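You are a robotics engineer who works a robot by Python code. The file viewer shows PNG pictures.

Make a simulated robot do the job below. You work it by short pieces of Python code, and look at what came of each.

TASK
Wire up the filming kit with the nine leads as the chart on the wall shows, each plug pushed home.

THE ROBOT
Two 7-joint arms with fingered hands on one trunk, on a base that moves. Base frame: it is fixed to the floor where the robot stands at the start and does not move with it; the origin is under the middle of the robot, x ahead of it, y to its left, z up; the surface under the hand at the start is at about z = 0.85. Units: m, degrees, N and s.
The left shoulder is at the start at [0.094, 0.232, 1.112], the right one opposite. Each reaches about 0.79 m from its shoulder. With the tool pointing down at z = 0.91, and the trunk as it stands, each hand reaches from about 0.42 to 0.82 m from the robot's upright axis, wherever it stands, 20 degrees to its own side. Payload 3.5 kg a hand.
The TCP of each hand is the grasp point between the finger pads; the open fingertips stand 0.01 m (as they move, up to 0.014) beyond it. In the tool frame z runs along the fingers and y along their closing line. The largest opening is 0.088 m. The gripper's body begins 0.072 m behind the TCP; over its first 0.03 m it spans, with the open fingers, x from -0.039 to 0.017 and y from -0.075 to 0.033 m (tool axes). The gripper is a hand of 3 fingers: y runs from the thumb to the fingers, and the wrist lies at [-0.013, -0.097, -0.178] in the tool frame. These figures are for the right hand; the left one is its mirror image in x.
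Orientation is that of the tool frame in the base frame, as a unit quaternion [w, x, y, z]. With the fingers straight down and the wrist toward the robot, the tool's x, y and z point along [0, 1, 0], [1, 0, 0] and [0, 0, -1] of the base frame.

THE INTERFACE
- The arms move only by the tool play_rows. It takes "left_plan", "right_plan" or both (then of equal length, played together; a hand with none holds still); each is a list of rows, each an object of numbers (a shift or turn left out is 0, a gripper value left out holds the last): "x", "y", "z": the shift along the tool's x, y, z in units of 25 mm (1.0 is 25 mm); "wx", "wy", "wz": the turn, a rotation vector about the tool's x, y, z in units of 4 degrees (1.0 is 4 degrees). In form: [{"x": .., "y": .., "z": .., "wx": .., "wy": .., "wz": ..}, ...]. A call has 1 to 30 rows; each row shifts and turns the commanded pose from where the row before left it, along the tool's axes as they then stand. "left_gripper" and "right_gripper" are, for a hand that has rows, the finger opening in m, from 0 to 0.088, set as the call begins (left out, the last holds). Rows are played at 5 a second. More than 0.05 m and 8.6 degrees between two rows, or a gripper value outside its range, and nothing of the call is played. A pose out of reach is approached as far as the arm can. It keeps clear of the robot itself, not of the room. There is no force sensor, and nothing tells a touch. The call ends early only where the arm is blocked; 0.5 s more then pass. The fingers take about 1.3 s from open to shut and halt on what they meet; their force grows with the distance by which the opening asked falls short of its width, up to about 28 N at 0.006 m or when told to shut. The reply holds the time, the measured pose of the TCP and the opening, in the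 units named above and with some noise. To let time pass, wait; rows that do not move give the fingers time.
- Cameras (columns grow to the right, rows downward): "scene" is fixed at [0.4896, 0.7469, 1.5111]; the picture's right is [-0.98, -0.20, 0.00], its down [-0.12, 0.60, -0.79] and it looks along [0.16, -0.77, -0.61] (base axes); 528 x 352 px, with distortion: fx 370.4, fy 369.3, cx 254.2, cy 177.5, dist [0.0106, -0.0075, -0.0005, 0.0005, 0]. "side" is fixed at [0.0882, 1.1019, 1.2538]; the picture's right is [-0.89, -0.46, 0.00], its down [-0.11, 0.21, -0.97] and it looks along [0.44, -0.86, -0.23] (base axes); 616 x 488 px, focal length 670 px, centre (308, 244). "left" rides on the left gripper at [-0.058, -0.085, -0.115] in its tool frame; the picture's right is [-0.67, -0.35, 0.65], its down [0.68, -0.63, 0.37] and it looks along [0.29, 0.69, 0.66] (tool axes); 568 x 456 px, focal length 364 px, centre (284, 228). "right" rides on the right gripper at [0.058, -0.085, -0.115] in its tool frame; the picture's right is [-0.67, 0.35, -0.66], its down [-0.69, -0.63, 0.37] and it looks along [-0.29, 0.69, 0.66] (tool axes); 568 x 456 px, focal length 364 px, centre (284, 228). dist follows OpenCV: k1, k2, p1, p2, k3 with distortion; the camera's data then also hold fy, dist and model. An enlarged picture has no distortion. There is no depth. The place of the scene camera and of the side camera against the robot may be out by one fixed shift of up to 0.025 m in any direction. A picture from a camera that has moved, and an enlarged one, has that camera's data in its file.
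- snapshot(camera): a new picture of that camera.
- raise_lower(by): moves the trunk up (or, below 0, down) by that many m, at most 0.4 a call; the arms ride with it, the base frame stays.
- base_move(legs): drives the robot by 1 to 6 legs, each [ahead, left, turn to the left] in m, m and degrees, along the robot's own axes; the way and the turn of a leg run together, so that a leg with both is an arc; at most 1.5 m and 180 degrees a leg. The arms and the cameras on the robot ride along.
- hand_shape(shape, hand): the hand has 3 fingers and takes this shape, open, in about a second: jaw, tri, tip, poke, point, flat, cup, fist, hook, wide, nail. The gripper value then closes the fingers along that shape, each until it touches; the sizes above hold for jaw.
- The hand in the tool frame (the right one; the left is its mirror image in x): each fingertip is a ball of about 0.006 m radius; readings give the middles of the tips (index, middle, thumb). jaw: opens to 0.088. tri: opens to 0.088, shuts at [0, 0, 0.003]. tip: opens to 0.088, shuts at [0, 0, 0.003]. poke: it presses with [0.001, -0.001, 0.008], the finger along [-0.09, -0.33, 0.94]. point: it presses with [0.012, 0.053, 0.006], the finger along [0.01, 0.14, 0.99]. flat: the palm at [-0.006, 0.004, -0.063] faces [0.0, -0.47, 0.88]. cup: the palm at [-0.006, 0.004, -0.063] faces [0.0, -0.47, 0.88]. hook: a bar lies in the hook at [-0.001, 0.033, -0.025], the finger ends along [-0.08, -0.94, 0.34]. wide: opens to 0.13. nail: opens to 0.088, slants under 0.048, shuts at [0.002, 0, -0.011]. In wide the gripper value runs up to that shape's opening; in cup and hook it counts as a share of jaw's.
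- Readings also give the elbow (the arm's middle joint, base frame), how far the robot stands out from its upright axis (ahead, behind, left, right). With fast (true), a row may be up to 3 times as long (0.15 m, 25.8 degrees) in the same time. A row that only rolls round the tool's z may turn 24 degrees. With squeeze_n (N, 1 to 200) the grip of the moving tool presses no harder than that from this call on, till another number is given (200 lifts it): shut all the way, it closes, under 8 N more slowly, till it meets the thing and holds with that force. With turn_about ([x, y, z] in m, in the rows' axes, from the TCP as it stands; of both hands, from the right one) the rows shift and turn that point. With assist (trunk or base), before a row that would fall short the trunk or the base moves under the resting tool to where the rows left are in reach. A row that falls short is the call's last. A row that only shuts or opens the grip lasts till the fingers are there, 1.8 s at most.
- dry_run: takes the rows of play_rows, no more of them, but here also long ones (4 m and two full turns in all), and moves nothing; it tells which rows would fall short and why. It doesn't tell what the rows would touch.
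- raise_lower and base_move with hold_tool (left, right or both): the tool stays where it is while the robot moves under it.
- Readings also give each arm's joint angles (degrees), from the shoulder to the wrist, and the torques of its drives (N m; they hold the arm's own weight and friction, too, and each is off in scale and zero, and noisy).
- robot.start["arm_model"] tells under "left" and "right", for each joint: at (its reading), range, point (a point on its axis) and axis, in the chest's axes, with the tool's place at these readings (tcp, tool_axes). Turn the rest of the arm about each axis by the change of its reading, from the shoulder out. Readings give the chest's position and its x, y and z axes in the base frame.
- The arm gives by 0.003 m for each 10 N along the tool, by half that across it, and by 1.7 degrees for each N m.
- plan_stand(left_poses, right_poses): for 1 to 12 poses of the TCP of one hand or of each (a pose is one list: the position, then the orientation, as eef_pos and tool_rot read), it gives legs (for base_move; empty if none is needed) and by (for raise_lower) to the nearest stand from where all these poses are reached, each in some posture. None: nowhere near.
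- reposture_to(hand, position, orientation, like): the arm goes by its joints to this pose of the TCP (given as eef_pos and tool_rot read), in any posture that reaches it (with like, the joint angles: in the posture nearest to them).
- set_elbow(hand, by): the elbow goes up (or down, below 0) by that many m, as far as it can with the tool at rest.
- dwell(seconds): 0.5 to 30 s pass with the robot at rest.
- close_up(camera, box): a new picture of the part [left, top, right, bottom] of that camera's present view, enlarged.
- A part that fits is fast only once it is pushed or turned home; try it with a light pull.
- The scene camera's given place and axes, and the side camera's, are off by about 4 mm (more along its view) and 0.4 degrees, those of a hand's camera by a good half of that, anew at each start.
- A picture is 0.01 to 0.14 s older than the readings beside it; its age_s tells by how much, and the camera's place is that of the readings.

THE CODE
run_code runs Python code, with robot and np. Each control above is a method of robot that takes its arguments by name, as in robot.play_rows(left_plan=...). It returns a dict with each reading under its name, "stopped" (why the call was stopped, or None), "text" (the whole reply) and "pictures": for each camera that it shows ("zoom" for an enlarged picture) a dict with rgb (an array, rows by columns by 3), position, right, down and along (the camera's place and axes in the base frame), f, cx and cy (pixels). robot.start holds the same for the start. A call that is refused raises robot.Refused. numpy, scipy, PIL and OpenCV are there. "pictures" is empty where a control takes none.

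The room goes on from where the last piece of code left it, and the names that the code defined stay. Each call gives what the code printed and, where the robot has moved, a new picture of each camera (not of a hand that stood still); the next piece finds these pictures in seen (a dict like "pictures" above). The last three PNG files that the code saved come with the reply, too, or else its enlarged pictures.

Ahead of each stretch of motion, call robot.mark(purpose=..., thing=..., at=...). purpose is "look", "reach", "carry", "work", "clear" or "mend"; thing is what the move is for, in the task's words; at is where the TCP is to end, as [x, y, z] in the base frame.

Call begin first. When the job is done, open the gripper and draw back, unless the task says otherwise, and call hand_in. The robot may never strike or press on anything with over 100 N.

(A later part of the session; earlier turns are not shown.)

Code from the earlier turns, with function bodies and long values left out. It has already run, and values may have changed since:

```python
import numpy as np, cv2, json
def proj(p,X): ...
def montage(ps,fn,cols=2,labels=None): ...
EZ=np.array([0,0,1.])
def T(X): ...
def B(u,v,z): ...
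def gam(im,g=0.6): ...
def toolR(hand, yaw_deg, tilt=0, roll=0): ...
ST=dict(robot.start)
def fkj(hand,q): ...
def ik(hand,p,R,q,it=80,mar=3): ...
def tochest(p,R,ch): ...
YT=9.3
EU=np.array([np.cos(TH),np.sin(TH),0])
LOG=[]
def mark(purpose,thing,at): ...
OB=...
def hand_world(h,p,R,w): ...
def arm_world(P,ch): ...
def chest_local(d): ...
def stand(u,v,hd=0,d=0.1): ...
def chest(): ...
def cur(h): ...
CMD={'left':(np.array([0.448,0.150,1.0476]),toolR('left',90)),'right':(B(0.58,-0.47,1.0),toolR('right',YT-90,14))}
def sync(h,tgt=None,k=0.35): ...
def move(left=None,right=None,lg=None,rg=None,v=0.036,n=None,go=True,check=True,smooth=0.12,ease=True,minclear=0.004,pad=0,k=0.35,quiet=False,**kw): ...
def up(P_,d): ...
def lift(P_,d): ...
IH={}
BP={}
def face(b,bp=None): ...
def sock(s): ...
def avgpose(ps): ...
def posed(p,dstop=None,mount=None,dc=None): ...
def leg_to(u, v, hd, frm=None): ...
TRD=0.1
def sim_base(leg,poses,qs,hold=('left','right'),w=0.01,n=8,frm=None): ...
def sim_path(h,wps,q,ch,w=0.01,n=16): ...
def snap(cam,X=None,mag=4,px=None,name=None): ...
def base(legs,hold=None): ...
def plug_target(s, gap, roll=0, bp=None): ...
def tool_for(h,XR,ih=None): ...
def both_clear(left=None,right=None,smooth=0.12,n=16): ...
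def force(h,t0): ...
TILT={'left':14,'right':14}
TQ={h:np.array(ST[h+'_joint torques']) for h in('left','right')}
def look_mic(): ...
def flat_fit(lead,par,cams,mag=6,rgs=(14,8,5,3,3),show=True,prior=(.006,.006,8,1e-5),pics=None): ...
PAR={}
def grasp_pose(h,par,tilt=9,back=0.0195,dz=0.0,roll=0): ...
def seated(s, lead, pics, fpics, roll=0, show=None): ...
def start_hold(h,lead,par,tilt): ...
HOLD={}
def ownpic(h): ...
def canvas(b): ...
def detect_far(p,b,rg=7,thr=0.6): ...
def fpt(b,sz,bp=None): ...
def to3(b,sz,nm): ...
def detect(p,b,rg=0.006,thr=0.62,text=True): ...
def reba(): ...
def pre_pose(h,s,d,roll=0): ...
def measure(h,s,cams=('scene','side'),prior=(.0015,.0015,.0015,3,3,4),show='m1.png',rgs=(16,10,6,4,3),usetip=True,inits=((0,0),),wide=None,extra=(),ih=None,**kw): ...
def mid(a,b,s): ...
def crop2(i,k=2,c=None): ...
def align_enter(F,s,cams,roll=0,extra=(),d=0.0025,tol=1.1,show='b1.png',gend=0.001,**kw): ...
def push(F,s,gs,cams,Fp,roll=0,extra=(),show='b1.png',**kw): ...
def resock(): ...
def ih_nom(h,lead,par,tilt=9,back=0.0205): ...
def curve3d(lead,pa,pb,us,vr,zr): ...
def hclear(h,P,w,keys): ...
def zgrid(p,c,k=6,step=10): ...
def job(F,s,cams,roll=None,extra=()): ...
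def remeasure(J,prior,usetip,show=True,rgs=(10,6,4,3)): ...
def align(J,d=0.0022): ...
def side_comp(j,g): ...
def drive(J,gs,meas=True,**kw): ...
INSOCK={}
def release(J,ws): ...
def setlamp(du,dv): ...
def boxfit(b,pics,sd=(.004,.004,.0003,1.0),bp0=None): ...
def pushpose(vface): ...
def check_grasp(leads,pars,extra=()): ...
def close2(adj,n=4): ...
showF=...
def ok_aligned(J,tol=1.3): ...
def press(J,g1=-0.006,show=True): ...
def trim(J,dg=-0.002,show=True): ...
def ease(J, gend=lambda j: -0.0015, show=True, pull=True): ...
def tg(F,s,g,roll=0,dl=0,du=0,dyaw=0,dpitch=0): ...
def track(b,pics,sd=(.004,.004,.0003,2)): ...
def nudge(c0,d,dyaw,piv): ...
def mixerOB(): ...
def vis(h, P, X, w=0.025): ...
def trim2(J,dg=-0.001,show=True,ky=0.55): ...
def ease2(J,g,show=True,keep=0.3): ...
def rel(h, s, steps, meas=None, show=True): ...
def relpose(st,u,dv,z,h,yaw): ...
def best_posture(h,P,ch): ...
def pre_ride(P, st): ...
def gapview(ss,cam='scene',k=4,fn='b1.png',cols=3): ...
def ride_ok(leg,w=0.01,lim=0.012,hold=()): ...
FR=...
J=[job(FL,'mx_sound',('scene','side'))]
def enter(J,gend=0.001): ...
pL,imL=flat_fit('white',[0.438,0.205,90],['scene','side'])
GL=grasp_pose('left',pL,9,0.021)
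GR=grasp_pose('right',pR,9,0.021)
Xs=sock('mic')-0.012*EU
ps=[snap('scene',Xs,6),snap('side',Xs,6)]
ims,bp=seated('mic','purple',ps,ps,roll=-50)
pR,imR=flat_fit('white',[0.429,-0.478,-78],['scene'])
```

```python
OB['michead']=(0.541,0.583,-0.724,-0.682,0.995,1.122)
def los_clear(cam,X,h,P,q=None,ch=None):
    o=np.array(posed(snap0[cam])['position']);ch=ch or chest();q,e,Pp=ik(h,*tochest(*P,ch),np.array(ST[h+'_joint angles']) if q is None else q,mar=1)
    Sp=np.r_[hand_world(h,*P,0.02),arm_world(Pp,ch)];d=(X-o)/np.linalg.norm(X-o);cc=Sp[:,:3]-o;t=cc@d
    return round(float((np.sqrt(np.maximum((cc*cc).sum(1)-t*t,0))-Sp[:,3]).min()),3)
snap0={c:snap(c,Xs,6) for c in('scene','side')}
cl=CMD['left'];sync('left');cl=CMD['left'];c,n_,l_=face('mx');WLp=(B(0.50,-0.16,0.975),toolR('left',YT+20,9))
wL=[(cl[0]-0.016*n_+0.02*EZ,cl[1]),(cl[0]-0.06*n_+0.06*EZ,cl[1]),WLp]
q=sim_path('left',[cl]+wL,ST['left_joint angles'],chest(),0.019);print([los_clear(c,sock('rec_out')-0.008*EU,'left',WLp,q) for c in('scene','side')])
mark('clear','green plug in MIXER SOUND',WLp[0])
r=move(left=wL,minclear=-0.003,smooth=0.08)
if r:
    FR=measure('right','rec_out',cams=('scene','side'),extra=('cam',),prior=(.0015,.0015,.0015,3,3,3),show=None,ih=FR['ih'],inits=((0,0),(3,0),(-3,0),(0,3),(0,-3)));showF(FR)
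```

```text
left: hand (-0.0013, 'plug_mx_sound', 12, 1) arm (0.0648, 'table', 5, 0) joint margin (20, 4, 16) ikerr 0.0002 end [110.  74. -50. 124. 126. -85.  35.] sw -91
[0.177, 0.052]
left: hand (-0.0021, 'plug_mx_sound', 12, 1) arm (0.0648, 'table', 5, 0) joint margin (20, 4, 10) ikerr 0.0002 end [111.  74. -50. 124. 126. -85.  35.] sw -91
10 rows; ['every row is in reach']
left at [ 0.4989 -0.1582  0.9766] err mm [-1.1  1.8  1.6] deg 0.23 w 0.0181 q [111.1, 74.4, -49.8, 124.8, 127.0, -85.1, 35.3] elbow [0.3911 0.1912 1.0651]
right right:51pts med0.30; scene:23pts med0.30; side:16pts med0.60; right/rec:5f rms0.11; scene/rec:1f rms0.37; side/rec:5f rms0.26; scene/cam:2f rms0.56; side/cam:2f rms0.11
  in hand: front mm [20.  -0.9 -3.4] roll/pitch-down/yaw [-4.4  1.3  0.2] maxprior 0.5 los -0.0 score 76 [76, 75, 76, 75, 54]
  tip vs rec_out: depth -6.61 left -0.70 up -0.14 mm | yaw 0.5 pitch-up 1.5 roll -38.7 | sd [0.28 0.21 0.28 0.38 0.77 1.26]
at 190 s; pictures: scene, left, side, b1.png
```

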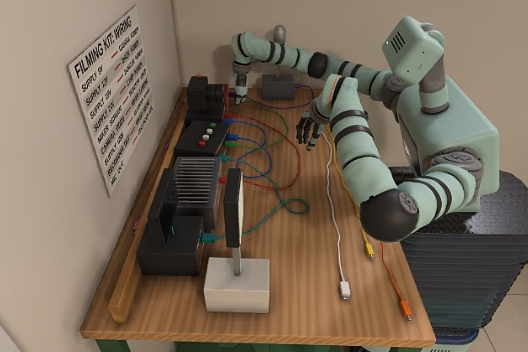

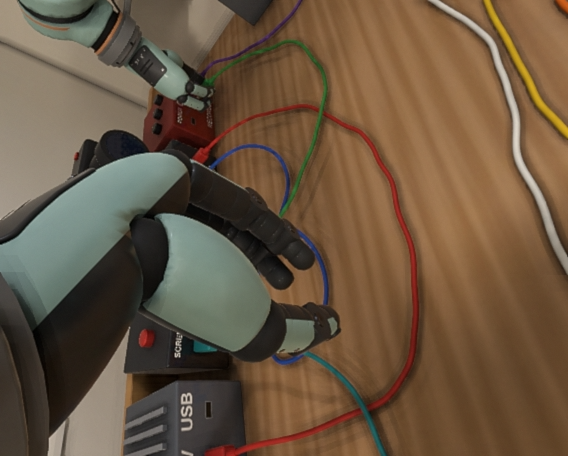

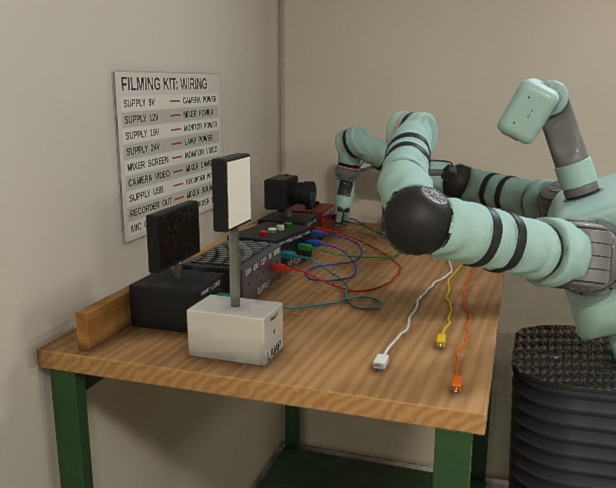

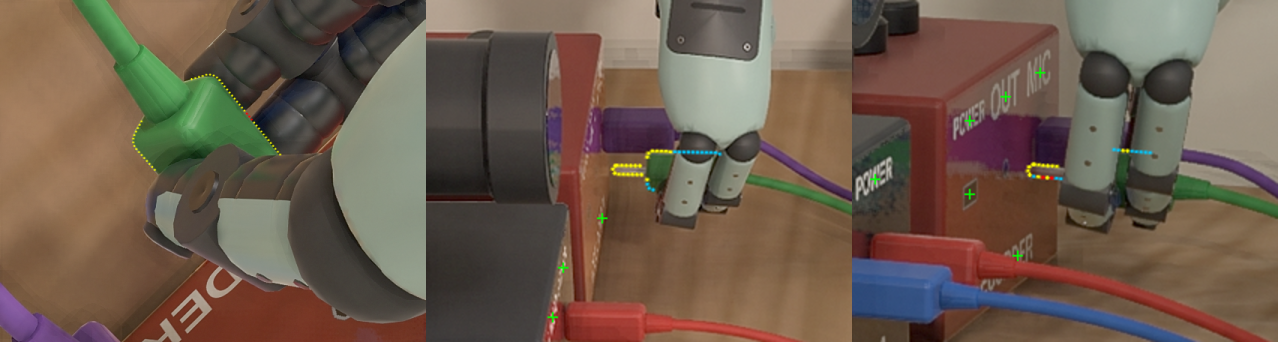

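```python
J=[job(FR,'rec_out',('scene','side'),extra=('cam',))];J[0]['kc']=0.15
align(J,0.0025)
if ok_aligned(J,1.1):
    enter(J)
    if J[0]['G']['off'][0]>7: press(J,-0.0065)
```

```text
right reading minus command mm [ 1.3  0.2 -0.8] deg 0.24 w 0.0048 force [-1.7  0.4  1.6]
right right:45pts med0.32; scene:22pts med0.51; side:18pts med0.49; right/rec:5f rms0.16; scene/rec:1f rms0.37; side/rec:5f rms0.26; scene/cam:2f rms0.60; side/cam:2f rms0.08
  in hand: front mm [20.  -0.9 -3.5] roll/pitch-down/yaw [-4.7  1.6  0.4] maxprior 0.5 los -0.1 score 71 
  tip vs rec_out: depth -2.10 left -0.61 up -0.01 mm | yaw 0.2 pitch-up -0.2 roll -38.9 | sd [0.27 0.22 0.26 0.39 0.68 1.02]
  box [ 0.7451 -0.5827  0.8911  1.0029]
right reading minus command mm [-0.9 -0.1 -0.2] deg 0.25 w 0.0052 force [11.2 -1.4  0.5]
right right:47pts med0.33; scene:7pts med0.67; side:5pts med0.26; right/rec:4f rms0.16; side/rec:1f rms0.24; scene/cam:2f rms0.59; side/cam:2f rms0.11
  in hand: front mm [18.7 -0.7 -3.5] roll/pitch-down/yaw [-3.8  1.4 -0.2] maxprior 0.6 los -0.3 score 51 
  tip vs rec_out: depth 9.46 left 0.29 up 0.08 mm | yaw -0.3 pitch-up 0.2 roll -37.9 | sd [0.34 0.27 0.71 0.5  1.27 1.15]
  box [ 0.745  -0.5832  0.8909  0.9929]
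right reading minus command mm [-2.4  0.2 -0.6] deg 0.43 w 0.0055 force [17.8 -2.3  0.5]
right right:51pts med0.34; scene:4pts med1.04; side:8pts med0.52; right/rec:4f rms0.15; side/rec:1f rms0.12; scene/cam:2f rms0.66; side/cam:2f rms0.16
  in hand: front mm [16.4 -0.5 -3.7] roll/pitch-down/yaw [-2.5  2.4 -0.2] maxprior 1.1 los -0.7 score 52 
  tip vs rec_out: depth 14.64 left -0.09 up -0.13 mm | yaw -0.7 pitch-up -0.6 roll -36.8 | sd [0.28 0.2  0.33 0.44 0.82 1.15]
  box [ 0.7444 -0.5829  0.891   0.9758]
at 193 s; pictures: scene, right, side, b1.png
```

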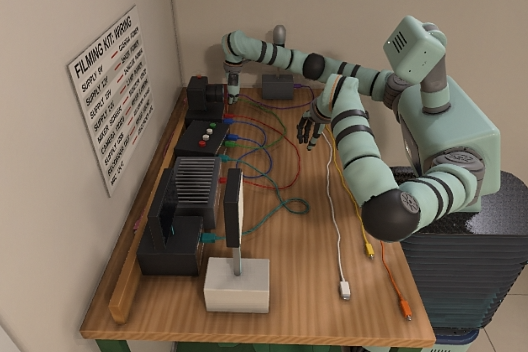

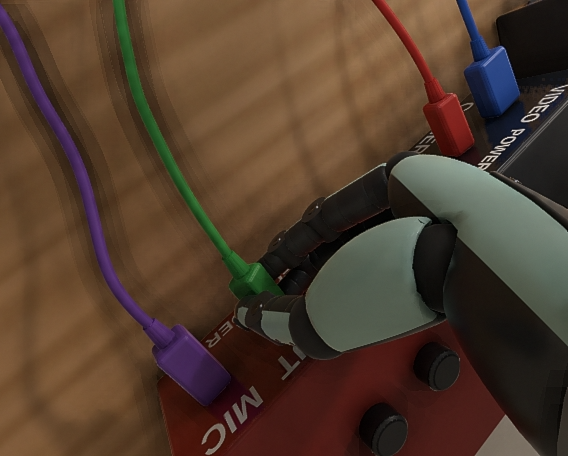

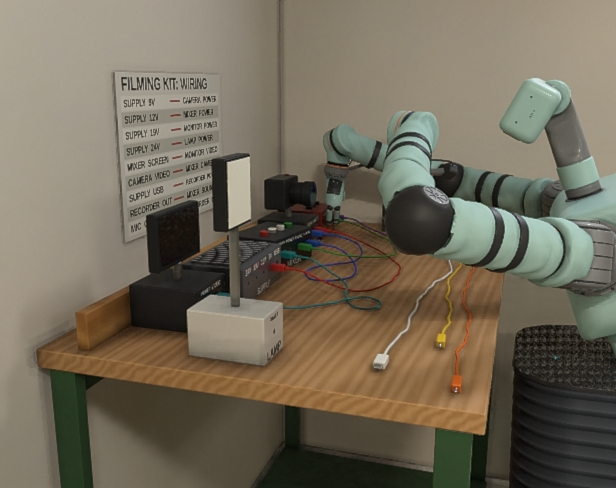

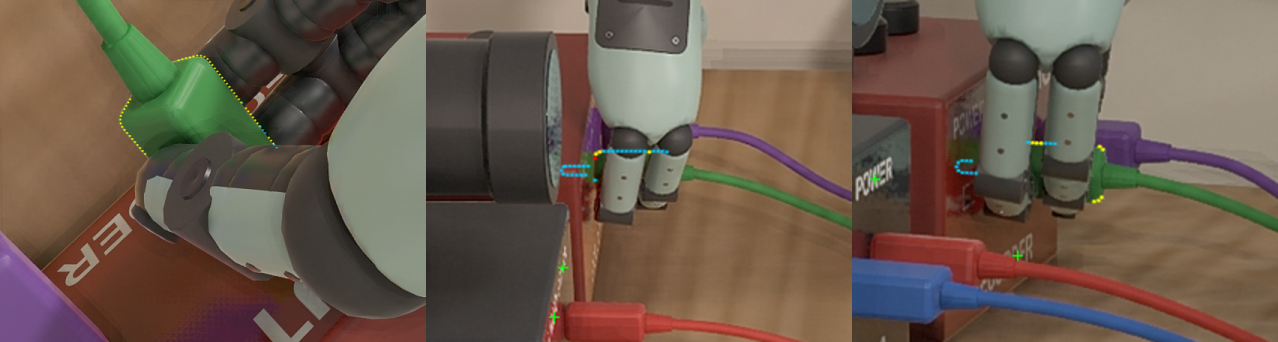

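```python
ease2(J,0.0005,show=False)
if J[0]['G']['off'][0]>14: release(J,(0.024,))
sync('right')
ihm=ih_nom('right','purple',[0.5,-0.5,-90],9,0.0235)
stM=(-0.012,-0.21,-45)
PM=tool_for('right',plug_target('mic',0.0013,-55),ihm);print(T(PM[0]))
BK=(B(0.6385,-0.700,0.895),toolR('left',YT+4,-5,-28))
cl,cr=CMD['left'],CMD['right']
print(OB['mic'],T(cl[0]),T(cr[0]))
for e in LOG:
    if 'robot x, y, heading' in e and e['robot x, y, heading'][2]<-25: print(round(e['clock'],1),T(np.array(e['left_eef_pos'])).round(3),np.round(e['left_joint angles']),T(np.array(e['right_eef_pos'])).round(3),np.round(e['right_joint angles']),T(np.array(e['right_elbow'])).round(2),e['left_width'],e['right_width'])
```

```text
right reading minus command mm [ 2.7 -0.3 -0.8] deg 0.47 w 0.0056 force [-1.   2.4 -5.3]
right right:48pts med0.38; scene:6pts med1.13; side:3pts med0.26; right/rec:4f rms0.13; side/rec:1f rms0.08; scene/cam:2f rms0.59; side/cam:2f rms0.09
  in hand: front mm [19.  -1.  -3.4] roll/pitch-down/yaw [-2.9  2.5  0.3] maxprior 0.8 los -0.3 score 46 
  tip vs rec_out: depth 14.09 left 0.13 up -0.17 mm | yaw -0.4 pitch-up -0.8 roll -37.3 | sd [0.4  0.22 0.42 0.48 1.36 1.13]
  box [ 0.745  -0.5828  0.8913  0.9935]
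right w 0.0224 [[0.0052, 0.0178, 0.0037], [-0.0094, 0.0177, 0.0035], [0.0007, -0.0189, 0.003]] at [ 0.7248 -0.5779  0.893 ] vs cmd mm [ 0.8  1.4 -0.3]
[ 0.4772 -0.7023  0.8922]
(0.501, 0.621, -0.741, -0.67, 0.85, 0.924) [ 0.4996 -0.1594  0.9756] [ 0.7248 -0.5779  0.893 ]
25.4 [ 0.579 -0.285  0.986] [102. 124. -52. 127. 126. -82.  36.] [ 0.518 -0.514  0.976] [132.  25. -75.  65. 126. -71.   1.] [ 0.15 -0.64  1.1 ] 0.0076 0.0072
29.6 [ 0.685 -0.623  0.897] [ 99.  56. -51.  63. 102. -71.   0.] [ 0.422 -0.62   0.959] [125.  39. -69.  73. 141. -96. -23.] [ 0.1  -0.71  1.08] 0.0079 0.0075
31.5 [ 0.701 -0.62   0.896] [100.  54. -50.  56. 105. -72.  -6.] [ 0.423 -0.619  0.959] [125.  40. -69.  74. 141. -96. -23.] [ 0.1  -0.71  1.08] 0.0079 0.0077
33.5 [ 0.72  -0.623  0.897] [102.  50. -48.  46. 107. -73. -13.] [ 0.422 -0.619  0.96 ] [125.  39. -69.  73. 141. -96. -23.] [ 0.1  -0.71  1.08] 0.0076 0.0077
34.9 [ 0.726 -0.621  0.897] [102.  49. -47.  41. 108. -74. -16.] [ 0.419 -0.619  0.961] [124.  39. -69.  73. 141. -96. -24.] [ 0.1  -0.71  1.08] 0.0076 0.0072
36.2 [ 0.724 -0.619  0.897] [101.  51. -48.  47. 106. -73. -12.] [ 0.423 -0.619  0.959] [125.  40. -69.  74. 141. -96. -23.] [ 0.1  -0.7   1.08] 0.0082 0.0073
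37.5 [ 0.722 -0.619  0.895] [101.  51. -48.  47. 106. -73. -12.] [ 0.422 -0.619  0.959] [125.  40. -69.  74. 141. -96. -23.] [ 0.1  -0.7   1.08] 0.0263 0.0072
40.2 [ 0.638 -0.701  0.894] [ 94.  47. -43.  58. 109. -51.  -9.] [ 0.443 -0.698  0.894] [ 124.   30.  -78.   65.  126. -109.  -48.] [ 0.14 -0.68  1.06] 0.0262 0.0073
40.8 [ 0.638 -0.701  0.894] [ 94.  47. -43.  58. 109. -51.  -9.] [ 0.443 -0.698  0.894] [ 124.   30.  -77.   65.  126. -109.  -48.] [ 0.14 -0.68  1.06] 0.0262 0.0073
42.7 [ 0.633 -0.702  0.895] [ 93.  48. -43.  59. 108. -50.  -7.] [ 0.461 -0.701  0.893] [ 123.   29.  -76.   61.  122. -105.  -49.] [ 0.14 -0.68  1.05] 0.0262 0.0073
45.2 [ 0.63  -0.701  0.896] [ 93.  48. -44.  60. 107. -50.  -6.] [ 0.487 -0.7    0.892] [ 124.   20.  -75.   46.  121. -106.  -55.] [ 0.17 -0.64  1.04] 0.0219 0.0077
46.9 [ 0.635 -0.701  0.895] [ 93.  47. -43.  59. 108. -51.  -8.] [ 0.482 -0.7    0.893] [ 123.   24.  -75.   52.  121. -106.  -52.] [ 0.16 -0.66  1.05] 0.0237 0.0073
48.3 [ 0.636 -0.701  0.896] [ 93.  47. -43.  59. 108. -51.  -8.] [ 0.481 -0.7    0.892] [ 123.   24.  -75.   53.  122. -106.  -52.] [ 0.16 -0.66  1.05] 0.0237 0.0248
52.3 [ 0.6   -0.402  0.984] [112.  96. -59. 114. 117. -99.  65.] [ 0.455 -0.624  0.974] [128.  40. -74.  73. 129. -82.   7.] [ 0.1  -0.71  1.09] 0.0289 0.0247
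55.4 [ 0.617 -0.358  0.984] [112.  96. -59. 114. 117. -99.  65.] [ 0.488 -0.592  0.975] [128.  40. -74.  73. 129. -82.   7.] [ 0.14 -0.7   1.09] 0.0289 0.0247
at 195 s; pictures: scene, right, side, 1094_zoom.png, 1095_zoom.png, 1096_zoom.png
```

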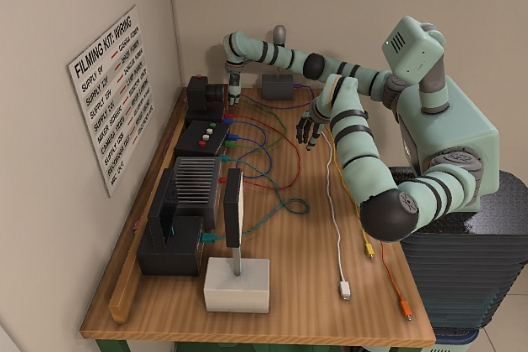

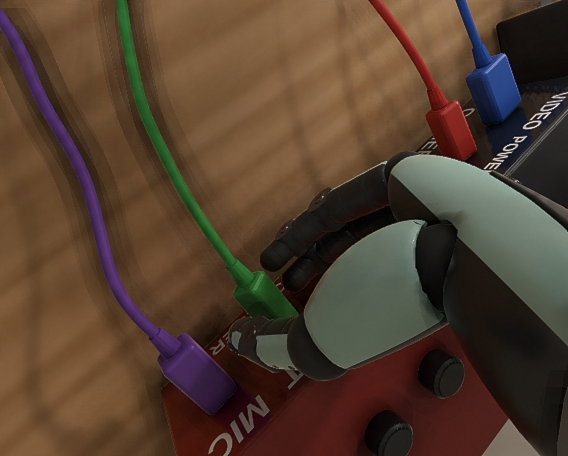

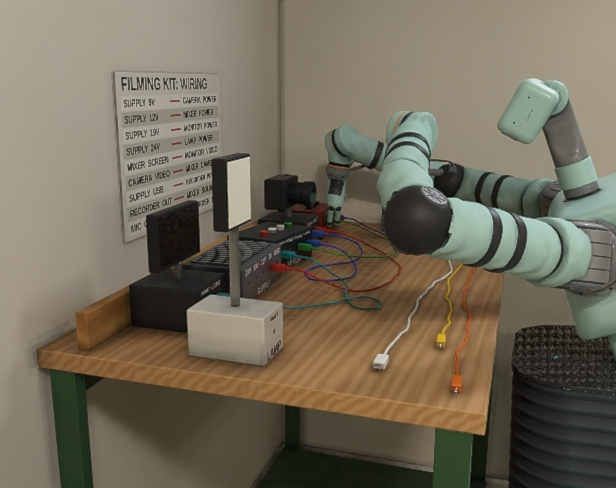

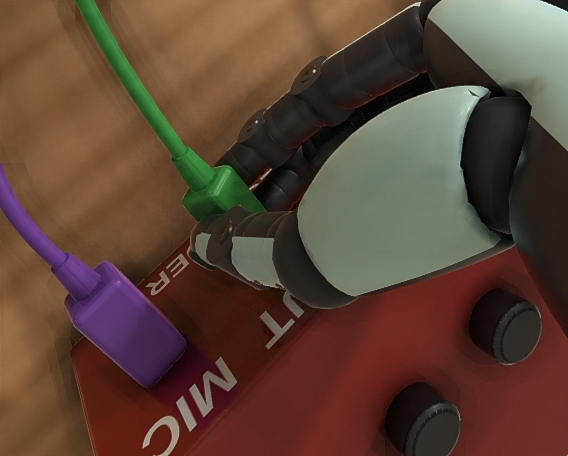

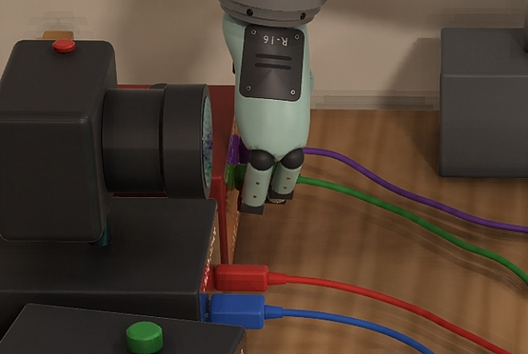

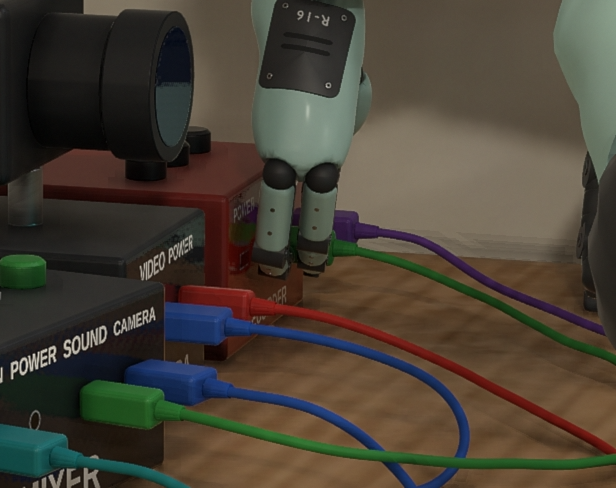

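```python
for d in(0,0.05,0.1,0.14,0.175): print(d,chest_local(d)[0].round(3),(chest_local(d)[0]+chest_local(d)[1]@fkj('right',ST['right_joint angles'])[3][1]).round(3) if len(fkj('right',ST['right_joint angles']))>3 else '')
Xh=B(0.562,-0.703,1.06);a=snap('scene',Xh,5);b=snap('side',Xh,5)
ims=[]
for p in(a,b):
    im=gam(p['rgb']).copy();q=posed(p)
    for z in(0.924,1.0,1.05,1.122):
        for du in(-0.021,0,0.021):
            u=proj(q,B(0.562+du,-0.703,z));cv2.circle(im,(int(u[0]),int(u[1])),2,(255,255,0),-1)
    for s_ in arm_world(ik('right',*tochest(*cur('right'),chest()),np.array(ST['right_joint angles']),mar=1)[2],chest()):
        u=proj(q,s_[:3]);cv2.circle(im,(int(u[0]),int(u[1])),int(s_[3]*q['f']/((s_[:3]-q['position'])@q['along'])),(255,0,255),1)
    ims.append(im)
montage(ims,'b2.png',2)
```

```text
0 [0.036 0.    1.094] [ 0.095 -0.233  1.106]
0.05 [0.06  0.    1.038] [ 0.121 -0.233  1.045]
0.1 [0.085 0.    0.98 ] [ 0.145 -0.233  0.981]
0.14 [0.103 0.    0.931] [ 0.164 -0.233  0.929]
0.175 [0.119 0.    0.888] [ 0.18  -0.233  0.882]
at 195 s; pictures: b2.png
```

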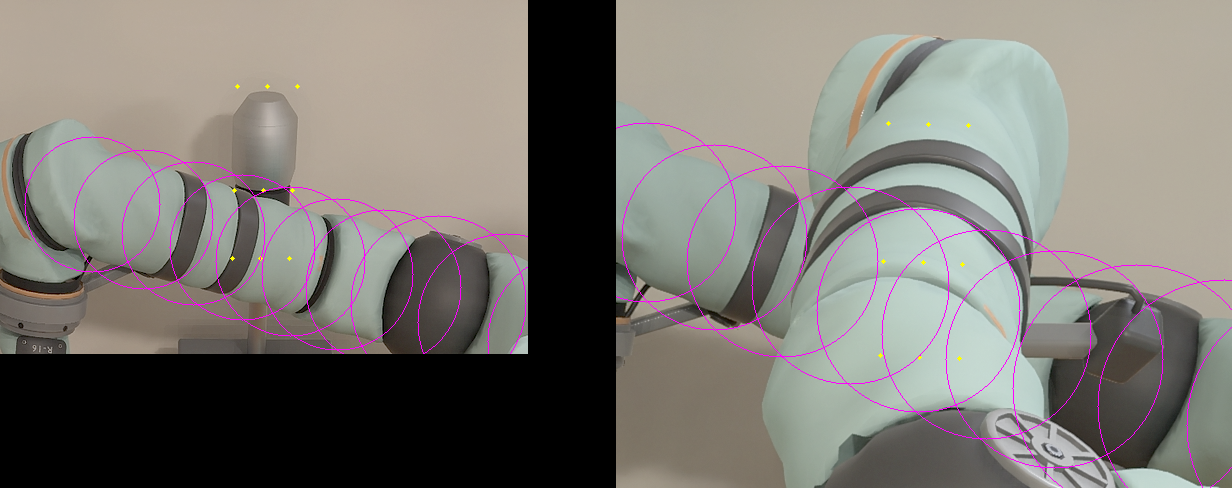

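```python
cl,cr=CMD['left'],CMD['right'];ch=chest();Rr=cr[1]
AR=(B(0.53,-0.50,0.975),toolR('right',YT-15,9,-25));AL=(B(0.62,-0.27,0.985),toolR('left',YT+12,5))
wR=[(cr[0]-0.018*EU-0.022*Rr[:,2],Rr),(B(0.65,-0.54,0.95),toolR('right',YT-5,9,-34)),AR];wL=[AL]
print(both_clear(wL,wR))
qs={h:sim_path(h,[CMD[h]]+w,ST[h+'_joint angles'],ch,0.024) for h,w in(('left',wL),('right',wR))}
s1=(-0.024,-0.215,-14);s2=(-0.014,-0.21,-45);l1=leg_to(*s1);l2=leg_to(*s2,frm=s1)
o=sim_base(l1,{'left':AL,'right':AR},qs,w=0.024);o=sim_base(l2,{'left':AL,'right':AR},{h:o[h][0] for h in o},w=0.024,frm=s1)
ch2=stand(*s2,TRD);ROLLM=-54
PM=tool_for('right',plug_target('mic',0.0013,ROLLM),ihm)
wR2=[(B(0.465,-0.60,0.965),toolR('right',YT-8,9,-42)),up(PM,0.04),up(PM,0.018)]
wL2=[(B(0.67,-0.50,0.985),toolR('left',YT+6,0,-10)),(B(0.665,-0.66,0.95),toolR('left',YT+4,-5,-25)),(B(0.645,-0.70,0.91),BK[1]),BK]
sim_path('right',[AR]+wR2+[PM],o['right'][0],ch2,0.026);sim_path('left',[AL]+wL2,o['left'][0],ch2,0.026)
```

```text
(0.145, 15)
  left: hand (0.0944, 'plug_mx_cam', 0, 16) arm (0.092, 'table', 1, 14) joint margin (20, 4, 0) ikerr 0.0002 end [116.  44. -55.  82. 127. -91.  15.] sw -97
  right: hand (-0.0005, 'plug_rec_out', 24, 0) arm (0.0168, 'sidewall', 5, 16) joint margin (14, 5, 14) ikerr 0.0001 end [ 109.   83.  -52.  108.  150. -120.   17.] sw 98
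 base: left hand (0.0944, 'plug_mx_cam', 0) arm (0.0911, 'table', 1) margin (37, 5) ikerr 0.0000 [111.  57. -53.  81. 127. -92.  13.] sw -102 end [ 0.62  -0.27   0.985]
 base: right hand (0.1394, 'michead', 49) arm (0.018, 'sidewall', 5) margin (14, 5) ikerr 0.0000 [ 114.   53.  -55.   79.  142. -126.    5.] sw 100 end [ 0.53  -0.5    0.975]
 base: left hand (0.0944, 'plug_mx_cam', 0) arm (0.0782, 'table', 0) margin (19, 5) ikerr 0.0000 [ 88. 121. -50. 108. 145. -76.   3.] sw -92 end [ 0.62  -0.27   0.985]
 base: right hand (0.1394, 'michead', 49) arm (0.0756, 'sidewall', 5) margin (4, 4) ikerr 0.0248 [ 139.   -8.    4.    6.   73. -119.  -39.] sw 155 end [ 0.53  -0.5    0.975]
  right: hand (0.0089, 'mic', 0, 16) arm (0.0602, 'michead', 12, 16) joint margin (1, 4, 5) ikerr 0.0252 end [ 127.   -3.    3.    3.   40. -113.  -74.] sw -23
  left: hand (0.0065, 'mic', 16, 16) arm (0.0346, 'table', 5, 16) joint margin (19, 5, 0) ikerr 0.0002 end [ 95.  43. -43.  50. 111. -52. -14.] sw -116
at 195 s; pictures: none, as the robot has not moved
```

```python
for arp,s2 in(((0.49,-0.47,0.975),(-0.014,-0.21,-45)),((0.50,-0.48,0.975),(-0.014,-0.22,-38)),((0.51,-0.48,0.975),(-0.014,-0.22,-32))):
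    print(arp,s2)
    AR=(B(*arp),toolR('right',YT-22,9,-20));AL=(B(0.63,-0.26,0.985),toolR('left',YT+20,5))
    wR=[(cr[0]-0.018*EU-0.022*Rr[:,2],Rr),(B(0.65,-0.53,0.95),toolR('right',YT-5,9,-34)),AR];wL=[AL]
    qs={h:sim_path(h,[CMD[h]]+w,ST[h+'_joint angles'],ch,0.024) for h,w in(('left',wL),('right',wR))}
    s1=(-0.024,-0.215,-12);l1=leg_to(*s1);l2=leg_to(*s2,frm=s1)
    o=sim_base(l1,{'left':AL,'right':AR},qs,w=0.024);o=sim_base(l2,{'left':AL,'right':AR},{h:o[h][0] for h in o},w=0.024,frm=s1)
    ch2=stand(*s2,TRD)
    wR2=[(B(0.455,-0.59,0.965),toolR('right',YT-10,9,-42)),up(PM,0.04),up(PM,0.018)]
    sim_path('right',[AR]+wR2+[PM,(PM[0]+0.01*EU,PM[1])],o['right'][0],ch2,0.026);sim_path('left',[AL]+wL2,o['left'][0],ch2,0.026)
```

```text
(0.49, -0.47, 0.975) (-0.014, -0.21, -45)
  left: hand (0.0874, 'mixerC', 0, 16) arm (0.0936, 'table', 1, 14) joint margin (20, 4, 0) ikerr 0.0002 end [116.  46. -56.  83. 123. -89.  22.] sw -95
  right: hand (-0.0005, 'plug_rec_out', 24, 0) arm (0.0074, 'sidewall', 5, 16) joint margin (15, 5, 16) ikerr 0.0001 end [ 109.   86.  -49.  119.  149. -112.   27.] sw 96
 base: left hand (0.0874, 'mixerC', 0) arm (0.0941, 'table', 1) margin (41, 5) ikerr 0.0002 [113.  56. -55.  80. 123. -91.  19.] sw -100 end [ 0.63  -0.26   0.985]
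 base: right hand (0.1661, 'michead', 49) arm (0.0083, 'sidewall', 5) margin (16, 5) ikerr 0.0000 [ 112.   62.  -53.   95.  141. -117.   18.] sw 98 end [ 0.49  -0.47   0.975]
 base: left hand (0.0874, 'mixerC', 0) arm (0.0794, 'table', 0) margin (24, 2) ikerr 0.0002 [ 91. 123. -53. 109. 139. -75.  11.] sw -92 end [ 0.63  -0.26   0.985]
 base: right hand (0.1661, 'michead', 49) arm (0.0507, 'sidewall', 5) margin (23, 5) ikerr 0.0001 [ 130.    5.  -52.   41.  132. -117.  -11.] sw 96 end [ 0.49  -0.47   0.975]
  right: hand (-0.0011, 'mic', 0, 16) arm (0.0725, 'michead', 12, 16) joint margin (28, 2, 0) ikerr 0.0001 end [ 117.   13.  -56.   40.  103. -121.  -52.] sw 100
  left: hand (0.0065, 'mic', 16, 16) arm (0.0378, 'table', 5, 16) joint margin (24, 2, 0) ikerr 0.0002 end [ 96.  44. -45.  51. 113. -51. -15.] sw -114
(0.5, -0.48, 0.975) (-0.014, -0.22, -38)
  left: hand (0.0874, 'mixerC', 0, 16) arm (0.0936, 'table', 1, 14) joint margin (20, 4, 0) ikerr 0.0002 end [116.  46. -56.  83. 123. -89.  22.] sw -95
  right: hand (-0.0005, 'plug_rec_out', 24, 0) arm (0.0058, 'sidewall', 5, 16) joint margin (16, 5, 14) ikerr 0.0001 end [ 108.   87.  -49.  116.  148. -112.   25.] sw 97
 base: left hand (0.0874, 'mixerC', 0) arm (0.0941, 'table', 1) margin (41, 5) ikerr 0.0002 [113.  56. -55.  80. 123. -91.  19.] sw -100 end [ 0.63  -0.26   0.985]
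 base: right hand (0.1536, 'michead', 49) arm (0.0068, 'sidewall', 5) margin (16, 5) ikerr 0.0000 [ 112.   62.  -53.   92.  141. -117.   15.] sw 99 end [ 0.5   -0.48   0.975]
 base: left hand (0.0874, 'mixerC', 0) arm (0.0795, 'table', 0) margin (29, 5) ikerr 0.0002 [ 94. 109. -49. 106. 135. -81.  17.] sw -97 end [ 0.63  -0.26   0.985]
 base: right hand (0.1536, 'michead', 49) arm (0.0512, 'sidewall', 5) margin (23, 5) ikerr 0.0000 [ 125.   17.  -53.   54.  133. -117.   -3.] sw 96 end [ 0.5   -0.48   0.975]
  right: hand (-0.0011, 'mic', 0, 16) arm (0.0496, 'sidewall', 5, 14) joint margin (25, 5, 7) ikerr 0.0002 end [ 110.   27.  -54.   60.  110. -132.  -36.] sw 103
  left: hand (0.0065, 'mic', 16, 16) arm (0.0499, 'table', 5, 16) joint margin (29, 4, 14) ikerr 0.0002 end [103.  30. -44.  35. 116. -54. -24.] sw -118
(0.51, -0.48, 0.975) (-0.014, -0.22, -32)
  left: hand (0.0874, 'mixerC', 0, 16) arm (0.0936, 'table', 1, 14) joint margin (20, 4, 0) ikerr 0.0002 end [116.  46. -56.  83. 123. -89.  22.] sw -95
  right: hand (-0.0005, 'plug_rec_out', 24, 0) arm (0.0092, 'sidewall', 5, 16) joint margin (16, 5, 16) ikerr 0.0001 end [ 108.   85.  -50.  114.  148. -113.   24.] sw 97
 base: left hand (0.0874, 'mixerC', 0) arm (0.0941, 'table', 1) margin (41, 5) ikerr 0.0002 [113.  56. -55.  80. 123. -91.  19.] sw -100 end [ 0.63  -0.26   0.985]
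 base: right hand (0.1505, 'michead', 49) arm (0.0102, 'sidewall', 5) margin (17, 5) ikerr 0.0000 [ 112.   60.  -53.   90.  141. -118.   14.] sw 99 end [ 0.51  -0.48   0.975]
 base: left hand (0.0874, 'mixerC', 0) arm (0.0797, 'table', 0) margin (34, 5) ikerr 0.0002 [ 99.  96. -50. 103. 130. -86.  22.] sw -100 end [ 0.63  -0.26   0.985]
 base: right hand (0.1505, 'michead', 49) arm (0.0569, 'sidewall', 5) margin (23, 5) ikerr 0.0000 [ 122.   26.  -54.   62.  134. -118.    2.] sw 97 end [ 0.51  -0.48   0.975]
  right: hand (-0.0011, 'mic', 0, 16) arm (0.0251, 'sidewall', 5, 14) joint margin (22, 5, 7) ikerr 0.0002 end [ 106.   38.  -54.   72.  116. -136.  -28.] sw 103
  left: hand (0.0065, 'mic', 16, 16) arm (0.0604, 'lens3', 12, 13) joint margin (5, 4, 13) ikerr 0.0207 end [114.  13. -59.   7. 144. -56. -42.] sw -98
at 195 s; pictures: none, as the robot has not moved
```

```python
s1=(-0.024,-0.215,-12);s2=(-0.014,-0.22,-39)
AR=(B(0.505,-0.485,0.975),toolR('right',YT-20,9,-22));aR=pre_ride(AR,s1);AL=(B(0.64,-0.2,0.985),toolR('left',YT+22,5));print(T(aR[0]))
wR=[(cr[0]-0.018*EU-0.022*Rr[:,2],Rr),(B(0.665,-0.53,0.95),toolR('right',YT-3,9,-34)),aR];wL=[AL];print(both_clear(wL,wR))
mark('mend','purple plug in MIC OUT, to press it fully home',PM[0])
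r=move(left=wL,right=wR,lg=0.026,minclear=-0.001,smooth=0.08)
if r and ride_ok(leg_to(*s1),0.026,hold=('left',)):
    base([leg_to(*s1)],hold='left')
    if ride_ok(leg_to(*s2),0.026,hold=('left','right')):
        base([leg_to(*s2)],hold='both')
        wR2=[(B(0.462,-0.585,0.965),toolR('right',YT-10,9,-42)),up(PM,0.045),up(PM,0.022)]
        print(both_clear(wL2,wR2));move(left=wL2,right=wR2,rg=0.028,go=False,smooth=0.08)
```

```text
[ 0.5999 -0.4043  0.975 ]
(0.109, 16)
left: hand (0.0876, 'mixerB', 0, 9) arm (0.0919, 'table', 1, 9) joint margin (20, 4, 0) ikerr 0.0001 end [113.  54. -55.  87. 126. -90.  19.] sw -98
right: hand (-0.0013, 'plug_rec_out', 24, 0) arm (0.0309, 'michead', 7, 1) joint margin (21, 5, 6) ikerr 0.0001 end [ 112.   61.  -53.   91.  143. -120.   14.] sw 99
9 rows; ['every row is in reach']
NOT PLAYED
at 195 s; pictures: scene, side
```

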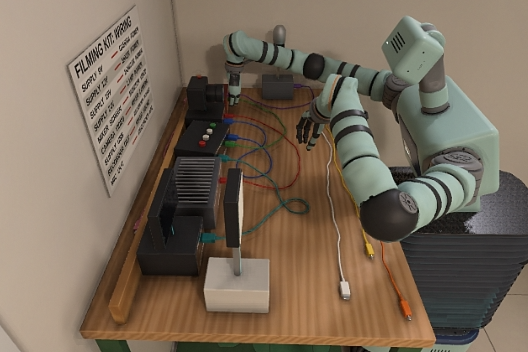

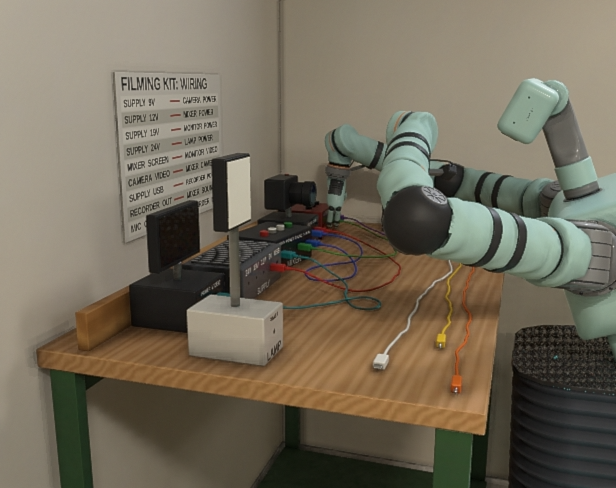

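```python
r=move(left=wL,right=wR,lg=0.026,minclear=-0.002,smooth=0.08,n=12)
if r and ride_ok(leg_to(*s1),0.026,hold=('left',)):
    base([leg_to(*s1)],hold='left')
    if ride_ok(leg_to(*s2),0.026,hold=('left','right')):
        base([leg_to(*s2)],hold='both')
        wR2=[(B(0.462,-0.585,0.965),toolR('right',YT-10,9,-42)),up(PM,0.045),up(PM,0.022)]
        print(both_clear(wL2,wR2));move(left=wL2,right=wR2,rg=0.028,go=False,smooth=0.08)
```

```text
left: hand (0.0876, 'mixerB', 0, 12) arm (0.0919, 'table', 1, 12) joint margin (20, 4, 0) ikerr 0.0001 end [113.  54. -55.  87. 126. -90.  19.] sw -98
right: hand (-0.0013, 'plug_rec_out', 24, 0) arm (0.0304, 'michead', 7, 2) joint margin (21, 5, 8) ikerr 0.0001 end [ 112.   61.  -53.   91.  143. -120.   14.] sw 99
12 rows; ['every row is in reach']
left at [ 0.6402 -0.2014  0.9875] err mm [ 0.2 -1.4  2.5] deg 0.34 w 0.0228 q [113.5, 54.6, -54.4, 87.4, 125.7, -90.4, 19.9] elbow [0.4517 0.1101 1.0492]
right at [ 0.6021 -0.4064  0.9751] err mm [ 2.2 -2.1  0.1] deg 0.18 w 0.0226 q [113.6, 62.1, -54.8, 91.5, 143.0, -119.3, 13.7] elbow [ 0.4177 -0.6345  1.0581]
 base: left hand (0.088, 'mixerB', 0) arm (0.0928, 'table', 1) margin (38, 5) ikerr 0.0002 [109.  64. -53.  82. 126. -92.  16.] sw -102 end [ 0.6401 -0.2005  0.9859]
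 base: right hand (0.1038, 'plug_mx_cam', 2) arm (0.0556, 'sidewall', 5) margin (22, 5) ikerr 0.0002 [ 113.   61.  -55.   90.  142. -119.   13.] sw 98 end [ 0.5056 -0.4859  0.975 ]

stand [ -0.0205  -0.2147 -11.8   ] stands out [0.685, 0.264, 0.475, 0.459]
left drift mm [1.8 0.2 0.2] 0.24 [109.6, 64.4, -52.8, 83.9, 126.4, -92.2, 17.5] elbow [0.4418 0.0968 1.0462]
 base: left hand (0.0872, 'mixerB', 0) arm (0.0805, 'table', 0) margin (21, 5) ikerr 0.0001 [ 88. 121. -51. 105. 143. -76.   4.] sw -92 end [ 0.6413 -0.2003  0.986 ]
 base: right hand (0.1495, 'michead', 49) arm (0.0552, 'sidewall', 5) margin (22, 5) ikerr 0.0001 [ 128.   12.  -54.   45.  133. -119.  -10.] sw 96 end [ 0.5089 -0.486   0.9749]

stand [ -0.0138  -0.2207 -38.1   ] stands out [0.62, 0.254, 0.583, 0.304]
left drift mm [1.1 6.2 0.2] 0.41 [87.9, 122.5, -50.6, 105.3, 144.4, -76.2, 3.4] elbow [0.4085 0.0993 1.098 ]
right drift mm [2.1 4.9 0.5] 0.53 [128.5, 13.1, -54.9, 46.5, 134.2, -118.6, -8.4] elbow [ 0.2348 -0.5812  1.0733]
(0.085, 16)
left: hand (0.0064, 'mic', 16, 18) arm (0.0436, 'table', 5, 18) joint margin (20, 5, 0) ikerr 0.0002 end [101.  31. -42.  38. 112. -54. -21.] sw -120
right: hand (0.0124, 'mic', 0, 18) arm (0.0488, 'sidewall', 5, 18) joint margin (26, 5, 7) ikerr 0.0002 end [ 112.   29.  -58.   67.  117. -133.  -30.] sw 97
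18 rows; ['every row is in reach']
at 205 s; pictures: scene, right, left, side
```

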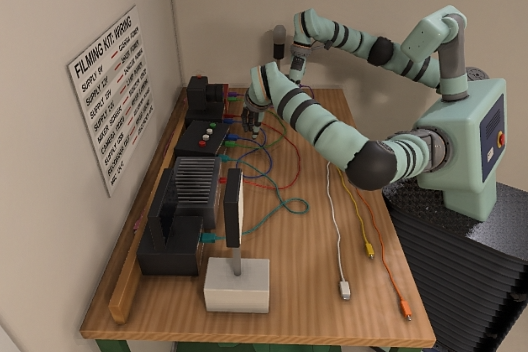

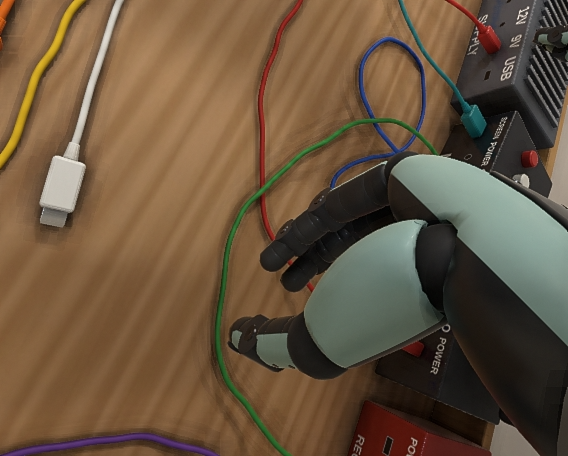

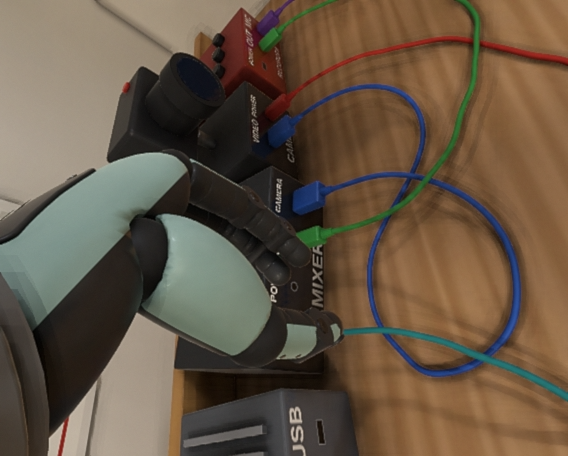

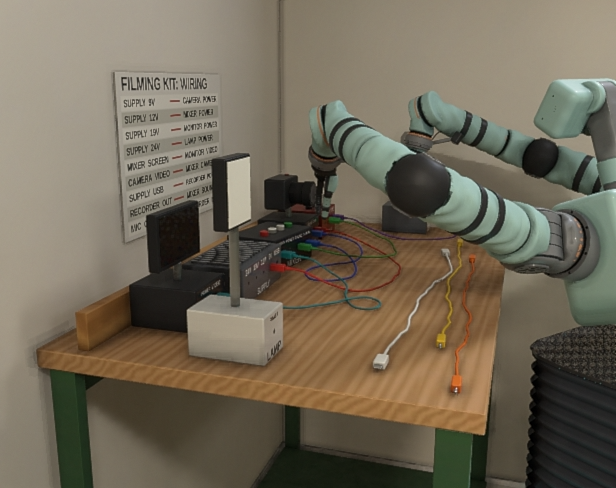

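```python
pR,imR=flat_fit('white',PAR['whiteR'],['right']);PAR['whiteR']=pR
for h in CMD: sync(h)
r=move(left=wL2,right=wR2,rg=0.029,smooth=0.08,pad=1)
if r:
    Xs=sock('mic')-0.014*EU
    ps=[snap('right',Xs,3.6),snap('side',Xs,6),snap('scene',Xs,6)];pw=snap('right',px=(298,330),mag=1.55)
    ims,bp=seated('mic','purple',ps,[pw,ps[1]],roll=-54)
    montage([ims[0],pw,crop2(ims[1],3),snap('left',B(0.622,-0.70,0.895),2.5)],'b2.png',2)
```

```text
white [  0.4322  -0.4812 -75.7712] [61]
left: hand (0.0064, 'mic', 16, 18) arm (0.0436, 'table', 5, 18) joint margin (20, 5, 0) ikerr 0.0002 end [101.  31. -42.  38. 112. -54. -21.] sw -120
right: hand (0.0124, 'mic', 0, 18) arm (0.0488, 'sidewall', 5, 18) joint margin (26, 5, 7) ikerr 0.0002 end [ 112.   29.  -58.   67.  117. -133.  -30.] sw 97
18 rows; ['every row is in reach']
left at [ 0.6382 -0.7012  0.8957] err mm [-0.3 -1.2  0.7] deg 0.18 w 0.0229 q [100.2, 31.8, -41.0, 41.2, 110.9, -54.0, -18.7] elbow [ 0.4985 -0.2895  0.9563]
right at [ 0.4708 -0.6857  0.9041] err mm [-3.  -0.9 -0.9] deg 0.2 w 0.0266 q [113.3, 30.2, -59.4, 68.2, 118.2, -132.6, -28.5] elbow [ 0.19   -0.6808  1.0149]
mic/purple: gap 1.23 +- 0.50 mm, roll -51, pts [25, 0, 13] face [1] box [ 0.5024 -0.7049  0.891  -0.019 ]
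at 210 s; pictures: scene, right, left, side, b2.png
```

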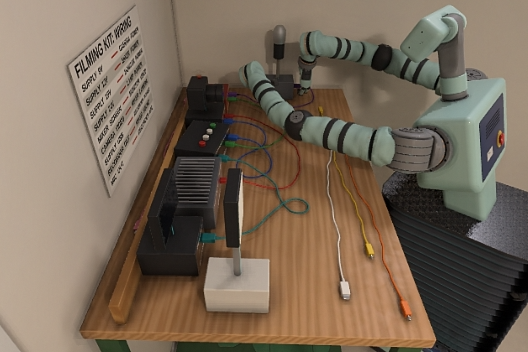

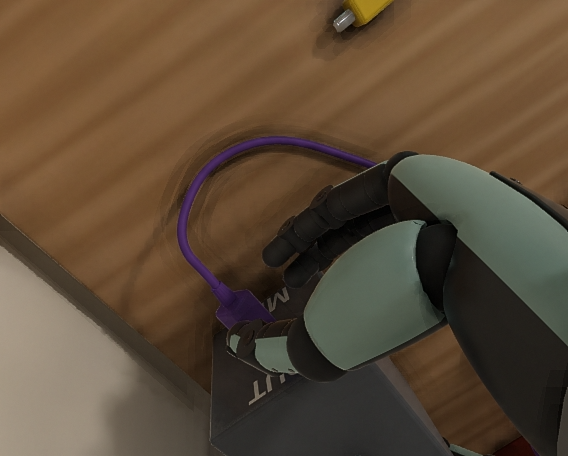

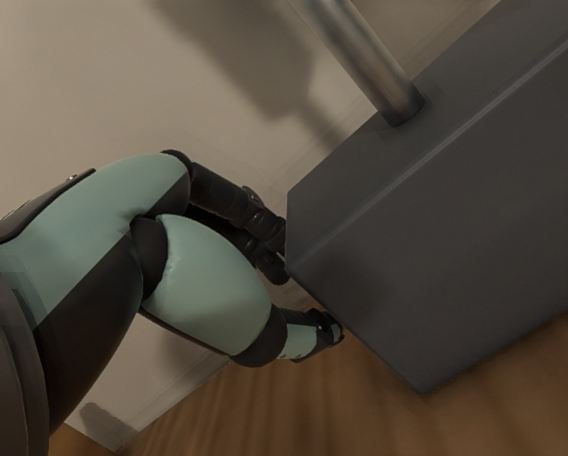

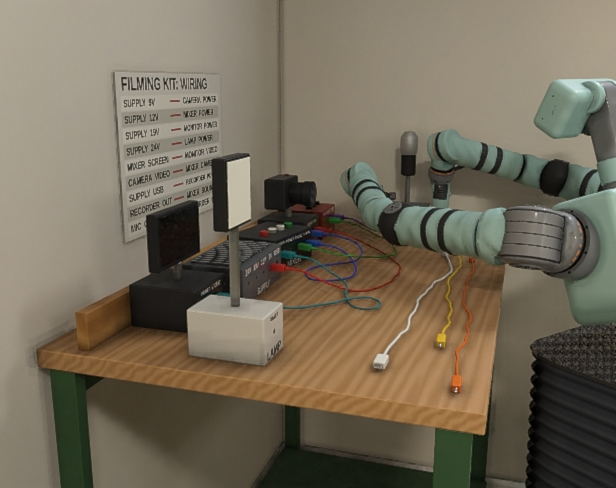

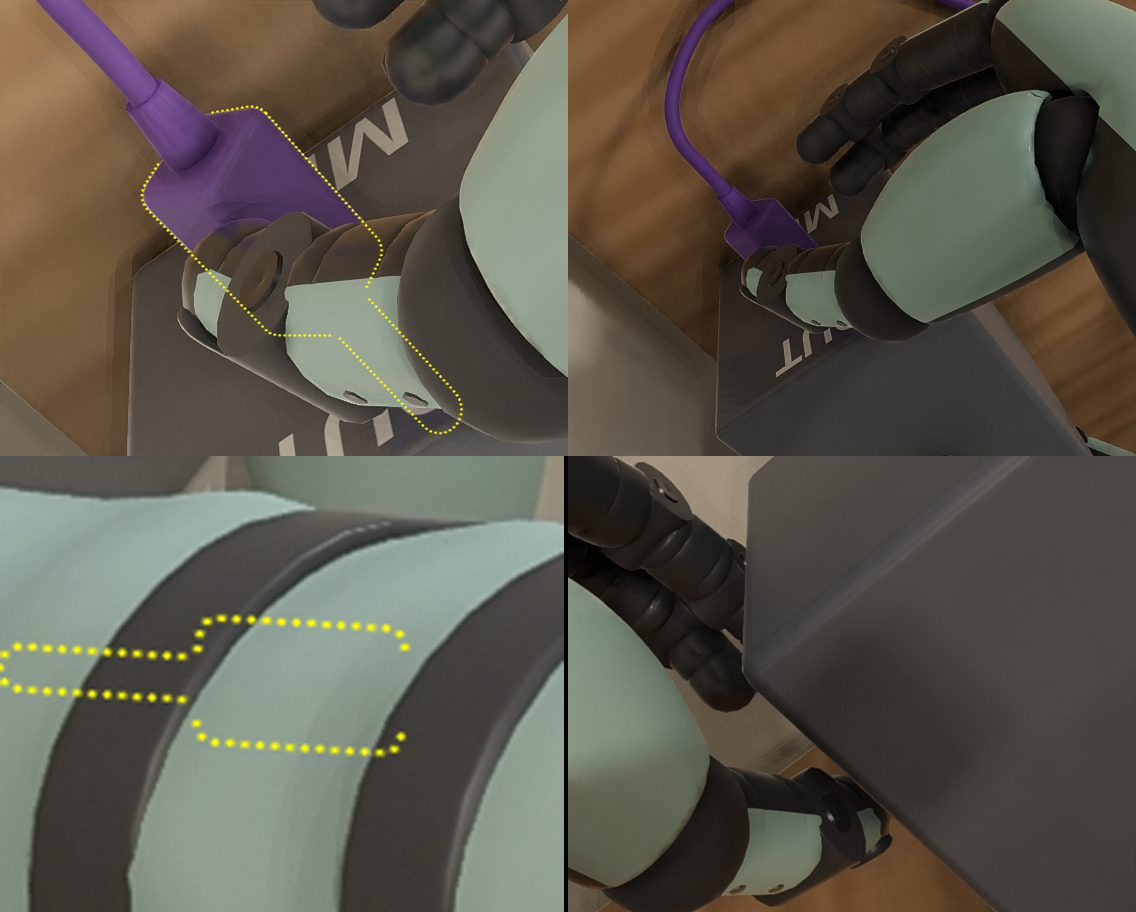

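```python
ihm=ih_nom('right','purple',[0.5,-0.5,-90],9,0.0225);BP['mic']=np.array([0.5025,-0.7046,0.891,0.0]);resock()
PM=tool_for('right',plug_target('mic',0.0013,-51.5),ihm)
TQ['left']=np.array(ST['left_joint torques'])
cl=CMD['left']
r=move(left=[(cl[0]-0.0065*EU,cl[1])],right=[up(PM,0.008),PM],n=4,pad=1,minclear=-0.004)
if r:
    print('left force',force('left',TQ['left']))
    x,Rt=avgpose([CMD['right'],cur('right')]);X,R=plug_target('mic',0.0013,-51.5);IH['right']=(Rt.T@(X-x),Rt.T@R);HOLD['right']='purple';TILT['right']=9;INSOCK['right']='mic'
    G0=measure('right','mic',cams=('scene',),prior=(.002,.002,.002,3,2,2),show=None,usetip=False);print(G0['bp'])
    montage([G0['ims'][0],crop2(G0['ims'][1],3),G0['ims'][2],snap('left',B(0.622,-0.70,0.895),2.5)],'b2.png',2)
```

```text
left: hand (-0.0002, 'mic', 16, 4) arm (0.0396, 'table', 5, 4) joint margin (36, 4, 0) ikerr 0.0001 end [100.  31. -41.  41. 110. -53. -18.] sw -120
right: hand (0.0079, 'mic', 0, 4) arm (0.0462, 'sidewall', 5, 4) joint margin (32, 6, 0) ikerr 0.0002 end [ 111.   29.  -56.   63.  114. -130.  -36.] sw 100
4 rows; ['every row is in reach']
left at [ 0.6331 -0.6998  0.8964] err mm [1.2 0.6 1.2] deg 0.25 w 0.0249 q [99.4, 33.1, -42.0, 44.9, 109.5, -53.1, -15.7] elbow [ 0.5056 -0.2796  0.9526]
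right at [ 0.478  -0.7021  0.8915] err mm [-0.2  0.9 -0.8] deg 0.16 w 0.0266 q [111.2, 30.0, -57.0, 64.6, 115.3, -130.3, -34.0] elbow [ 0.1864 -0.6834  1.0081]
left force [-2.  -0.6 -0.4]
right right:34pts med0.40; scene:11pts med0.04
  in hand: front mm [23.9 -0.3 -1.2] roll/pitch-down/yaw [1.2 0.3 0.1] maxprior 0.5 los -0.1 score 39 
  tip vs mic: depth 28.37 left -0.11 up -0.17 mm | yaw -0.2 pitch-up -0.4 roll -50.4 | sd [2.22 0.36 0.82 0.61 1.58 1.69]
{'mic': array([ 0.5025, -0.7046,  0.8911,  0.    ])}
Traceback (most recent call last):
  File "code174", line 10, in <module>
    montage([G0['ims'][0],crop2(G0['ims'][1],3),G0['ims'][2],snap('left',B(0.622,-0.70,0.895),2.5)],'b2.png',2)
                                                ~~~~~~~~~^^^
IndexError: list index out of range
at 212 s; pictures: scene, right, left, side, 1123_zoom.png, 1124_zoom.png, 1125_zoom.png
```

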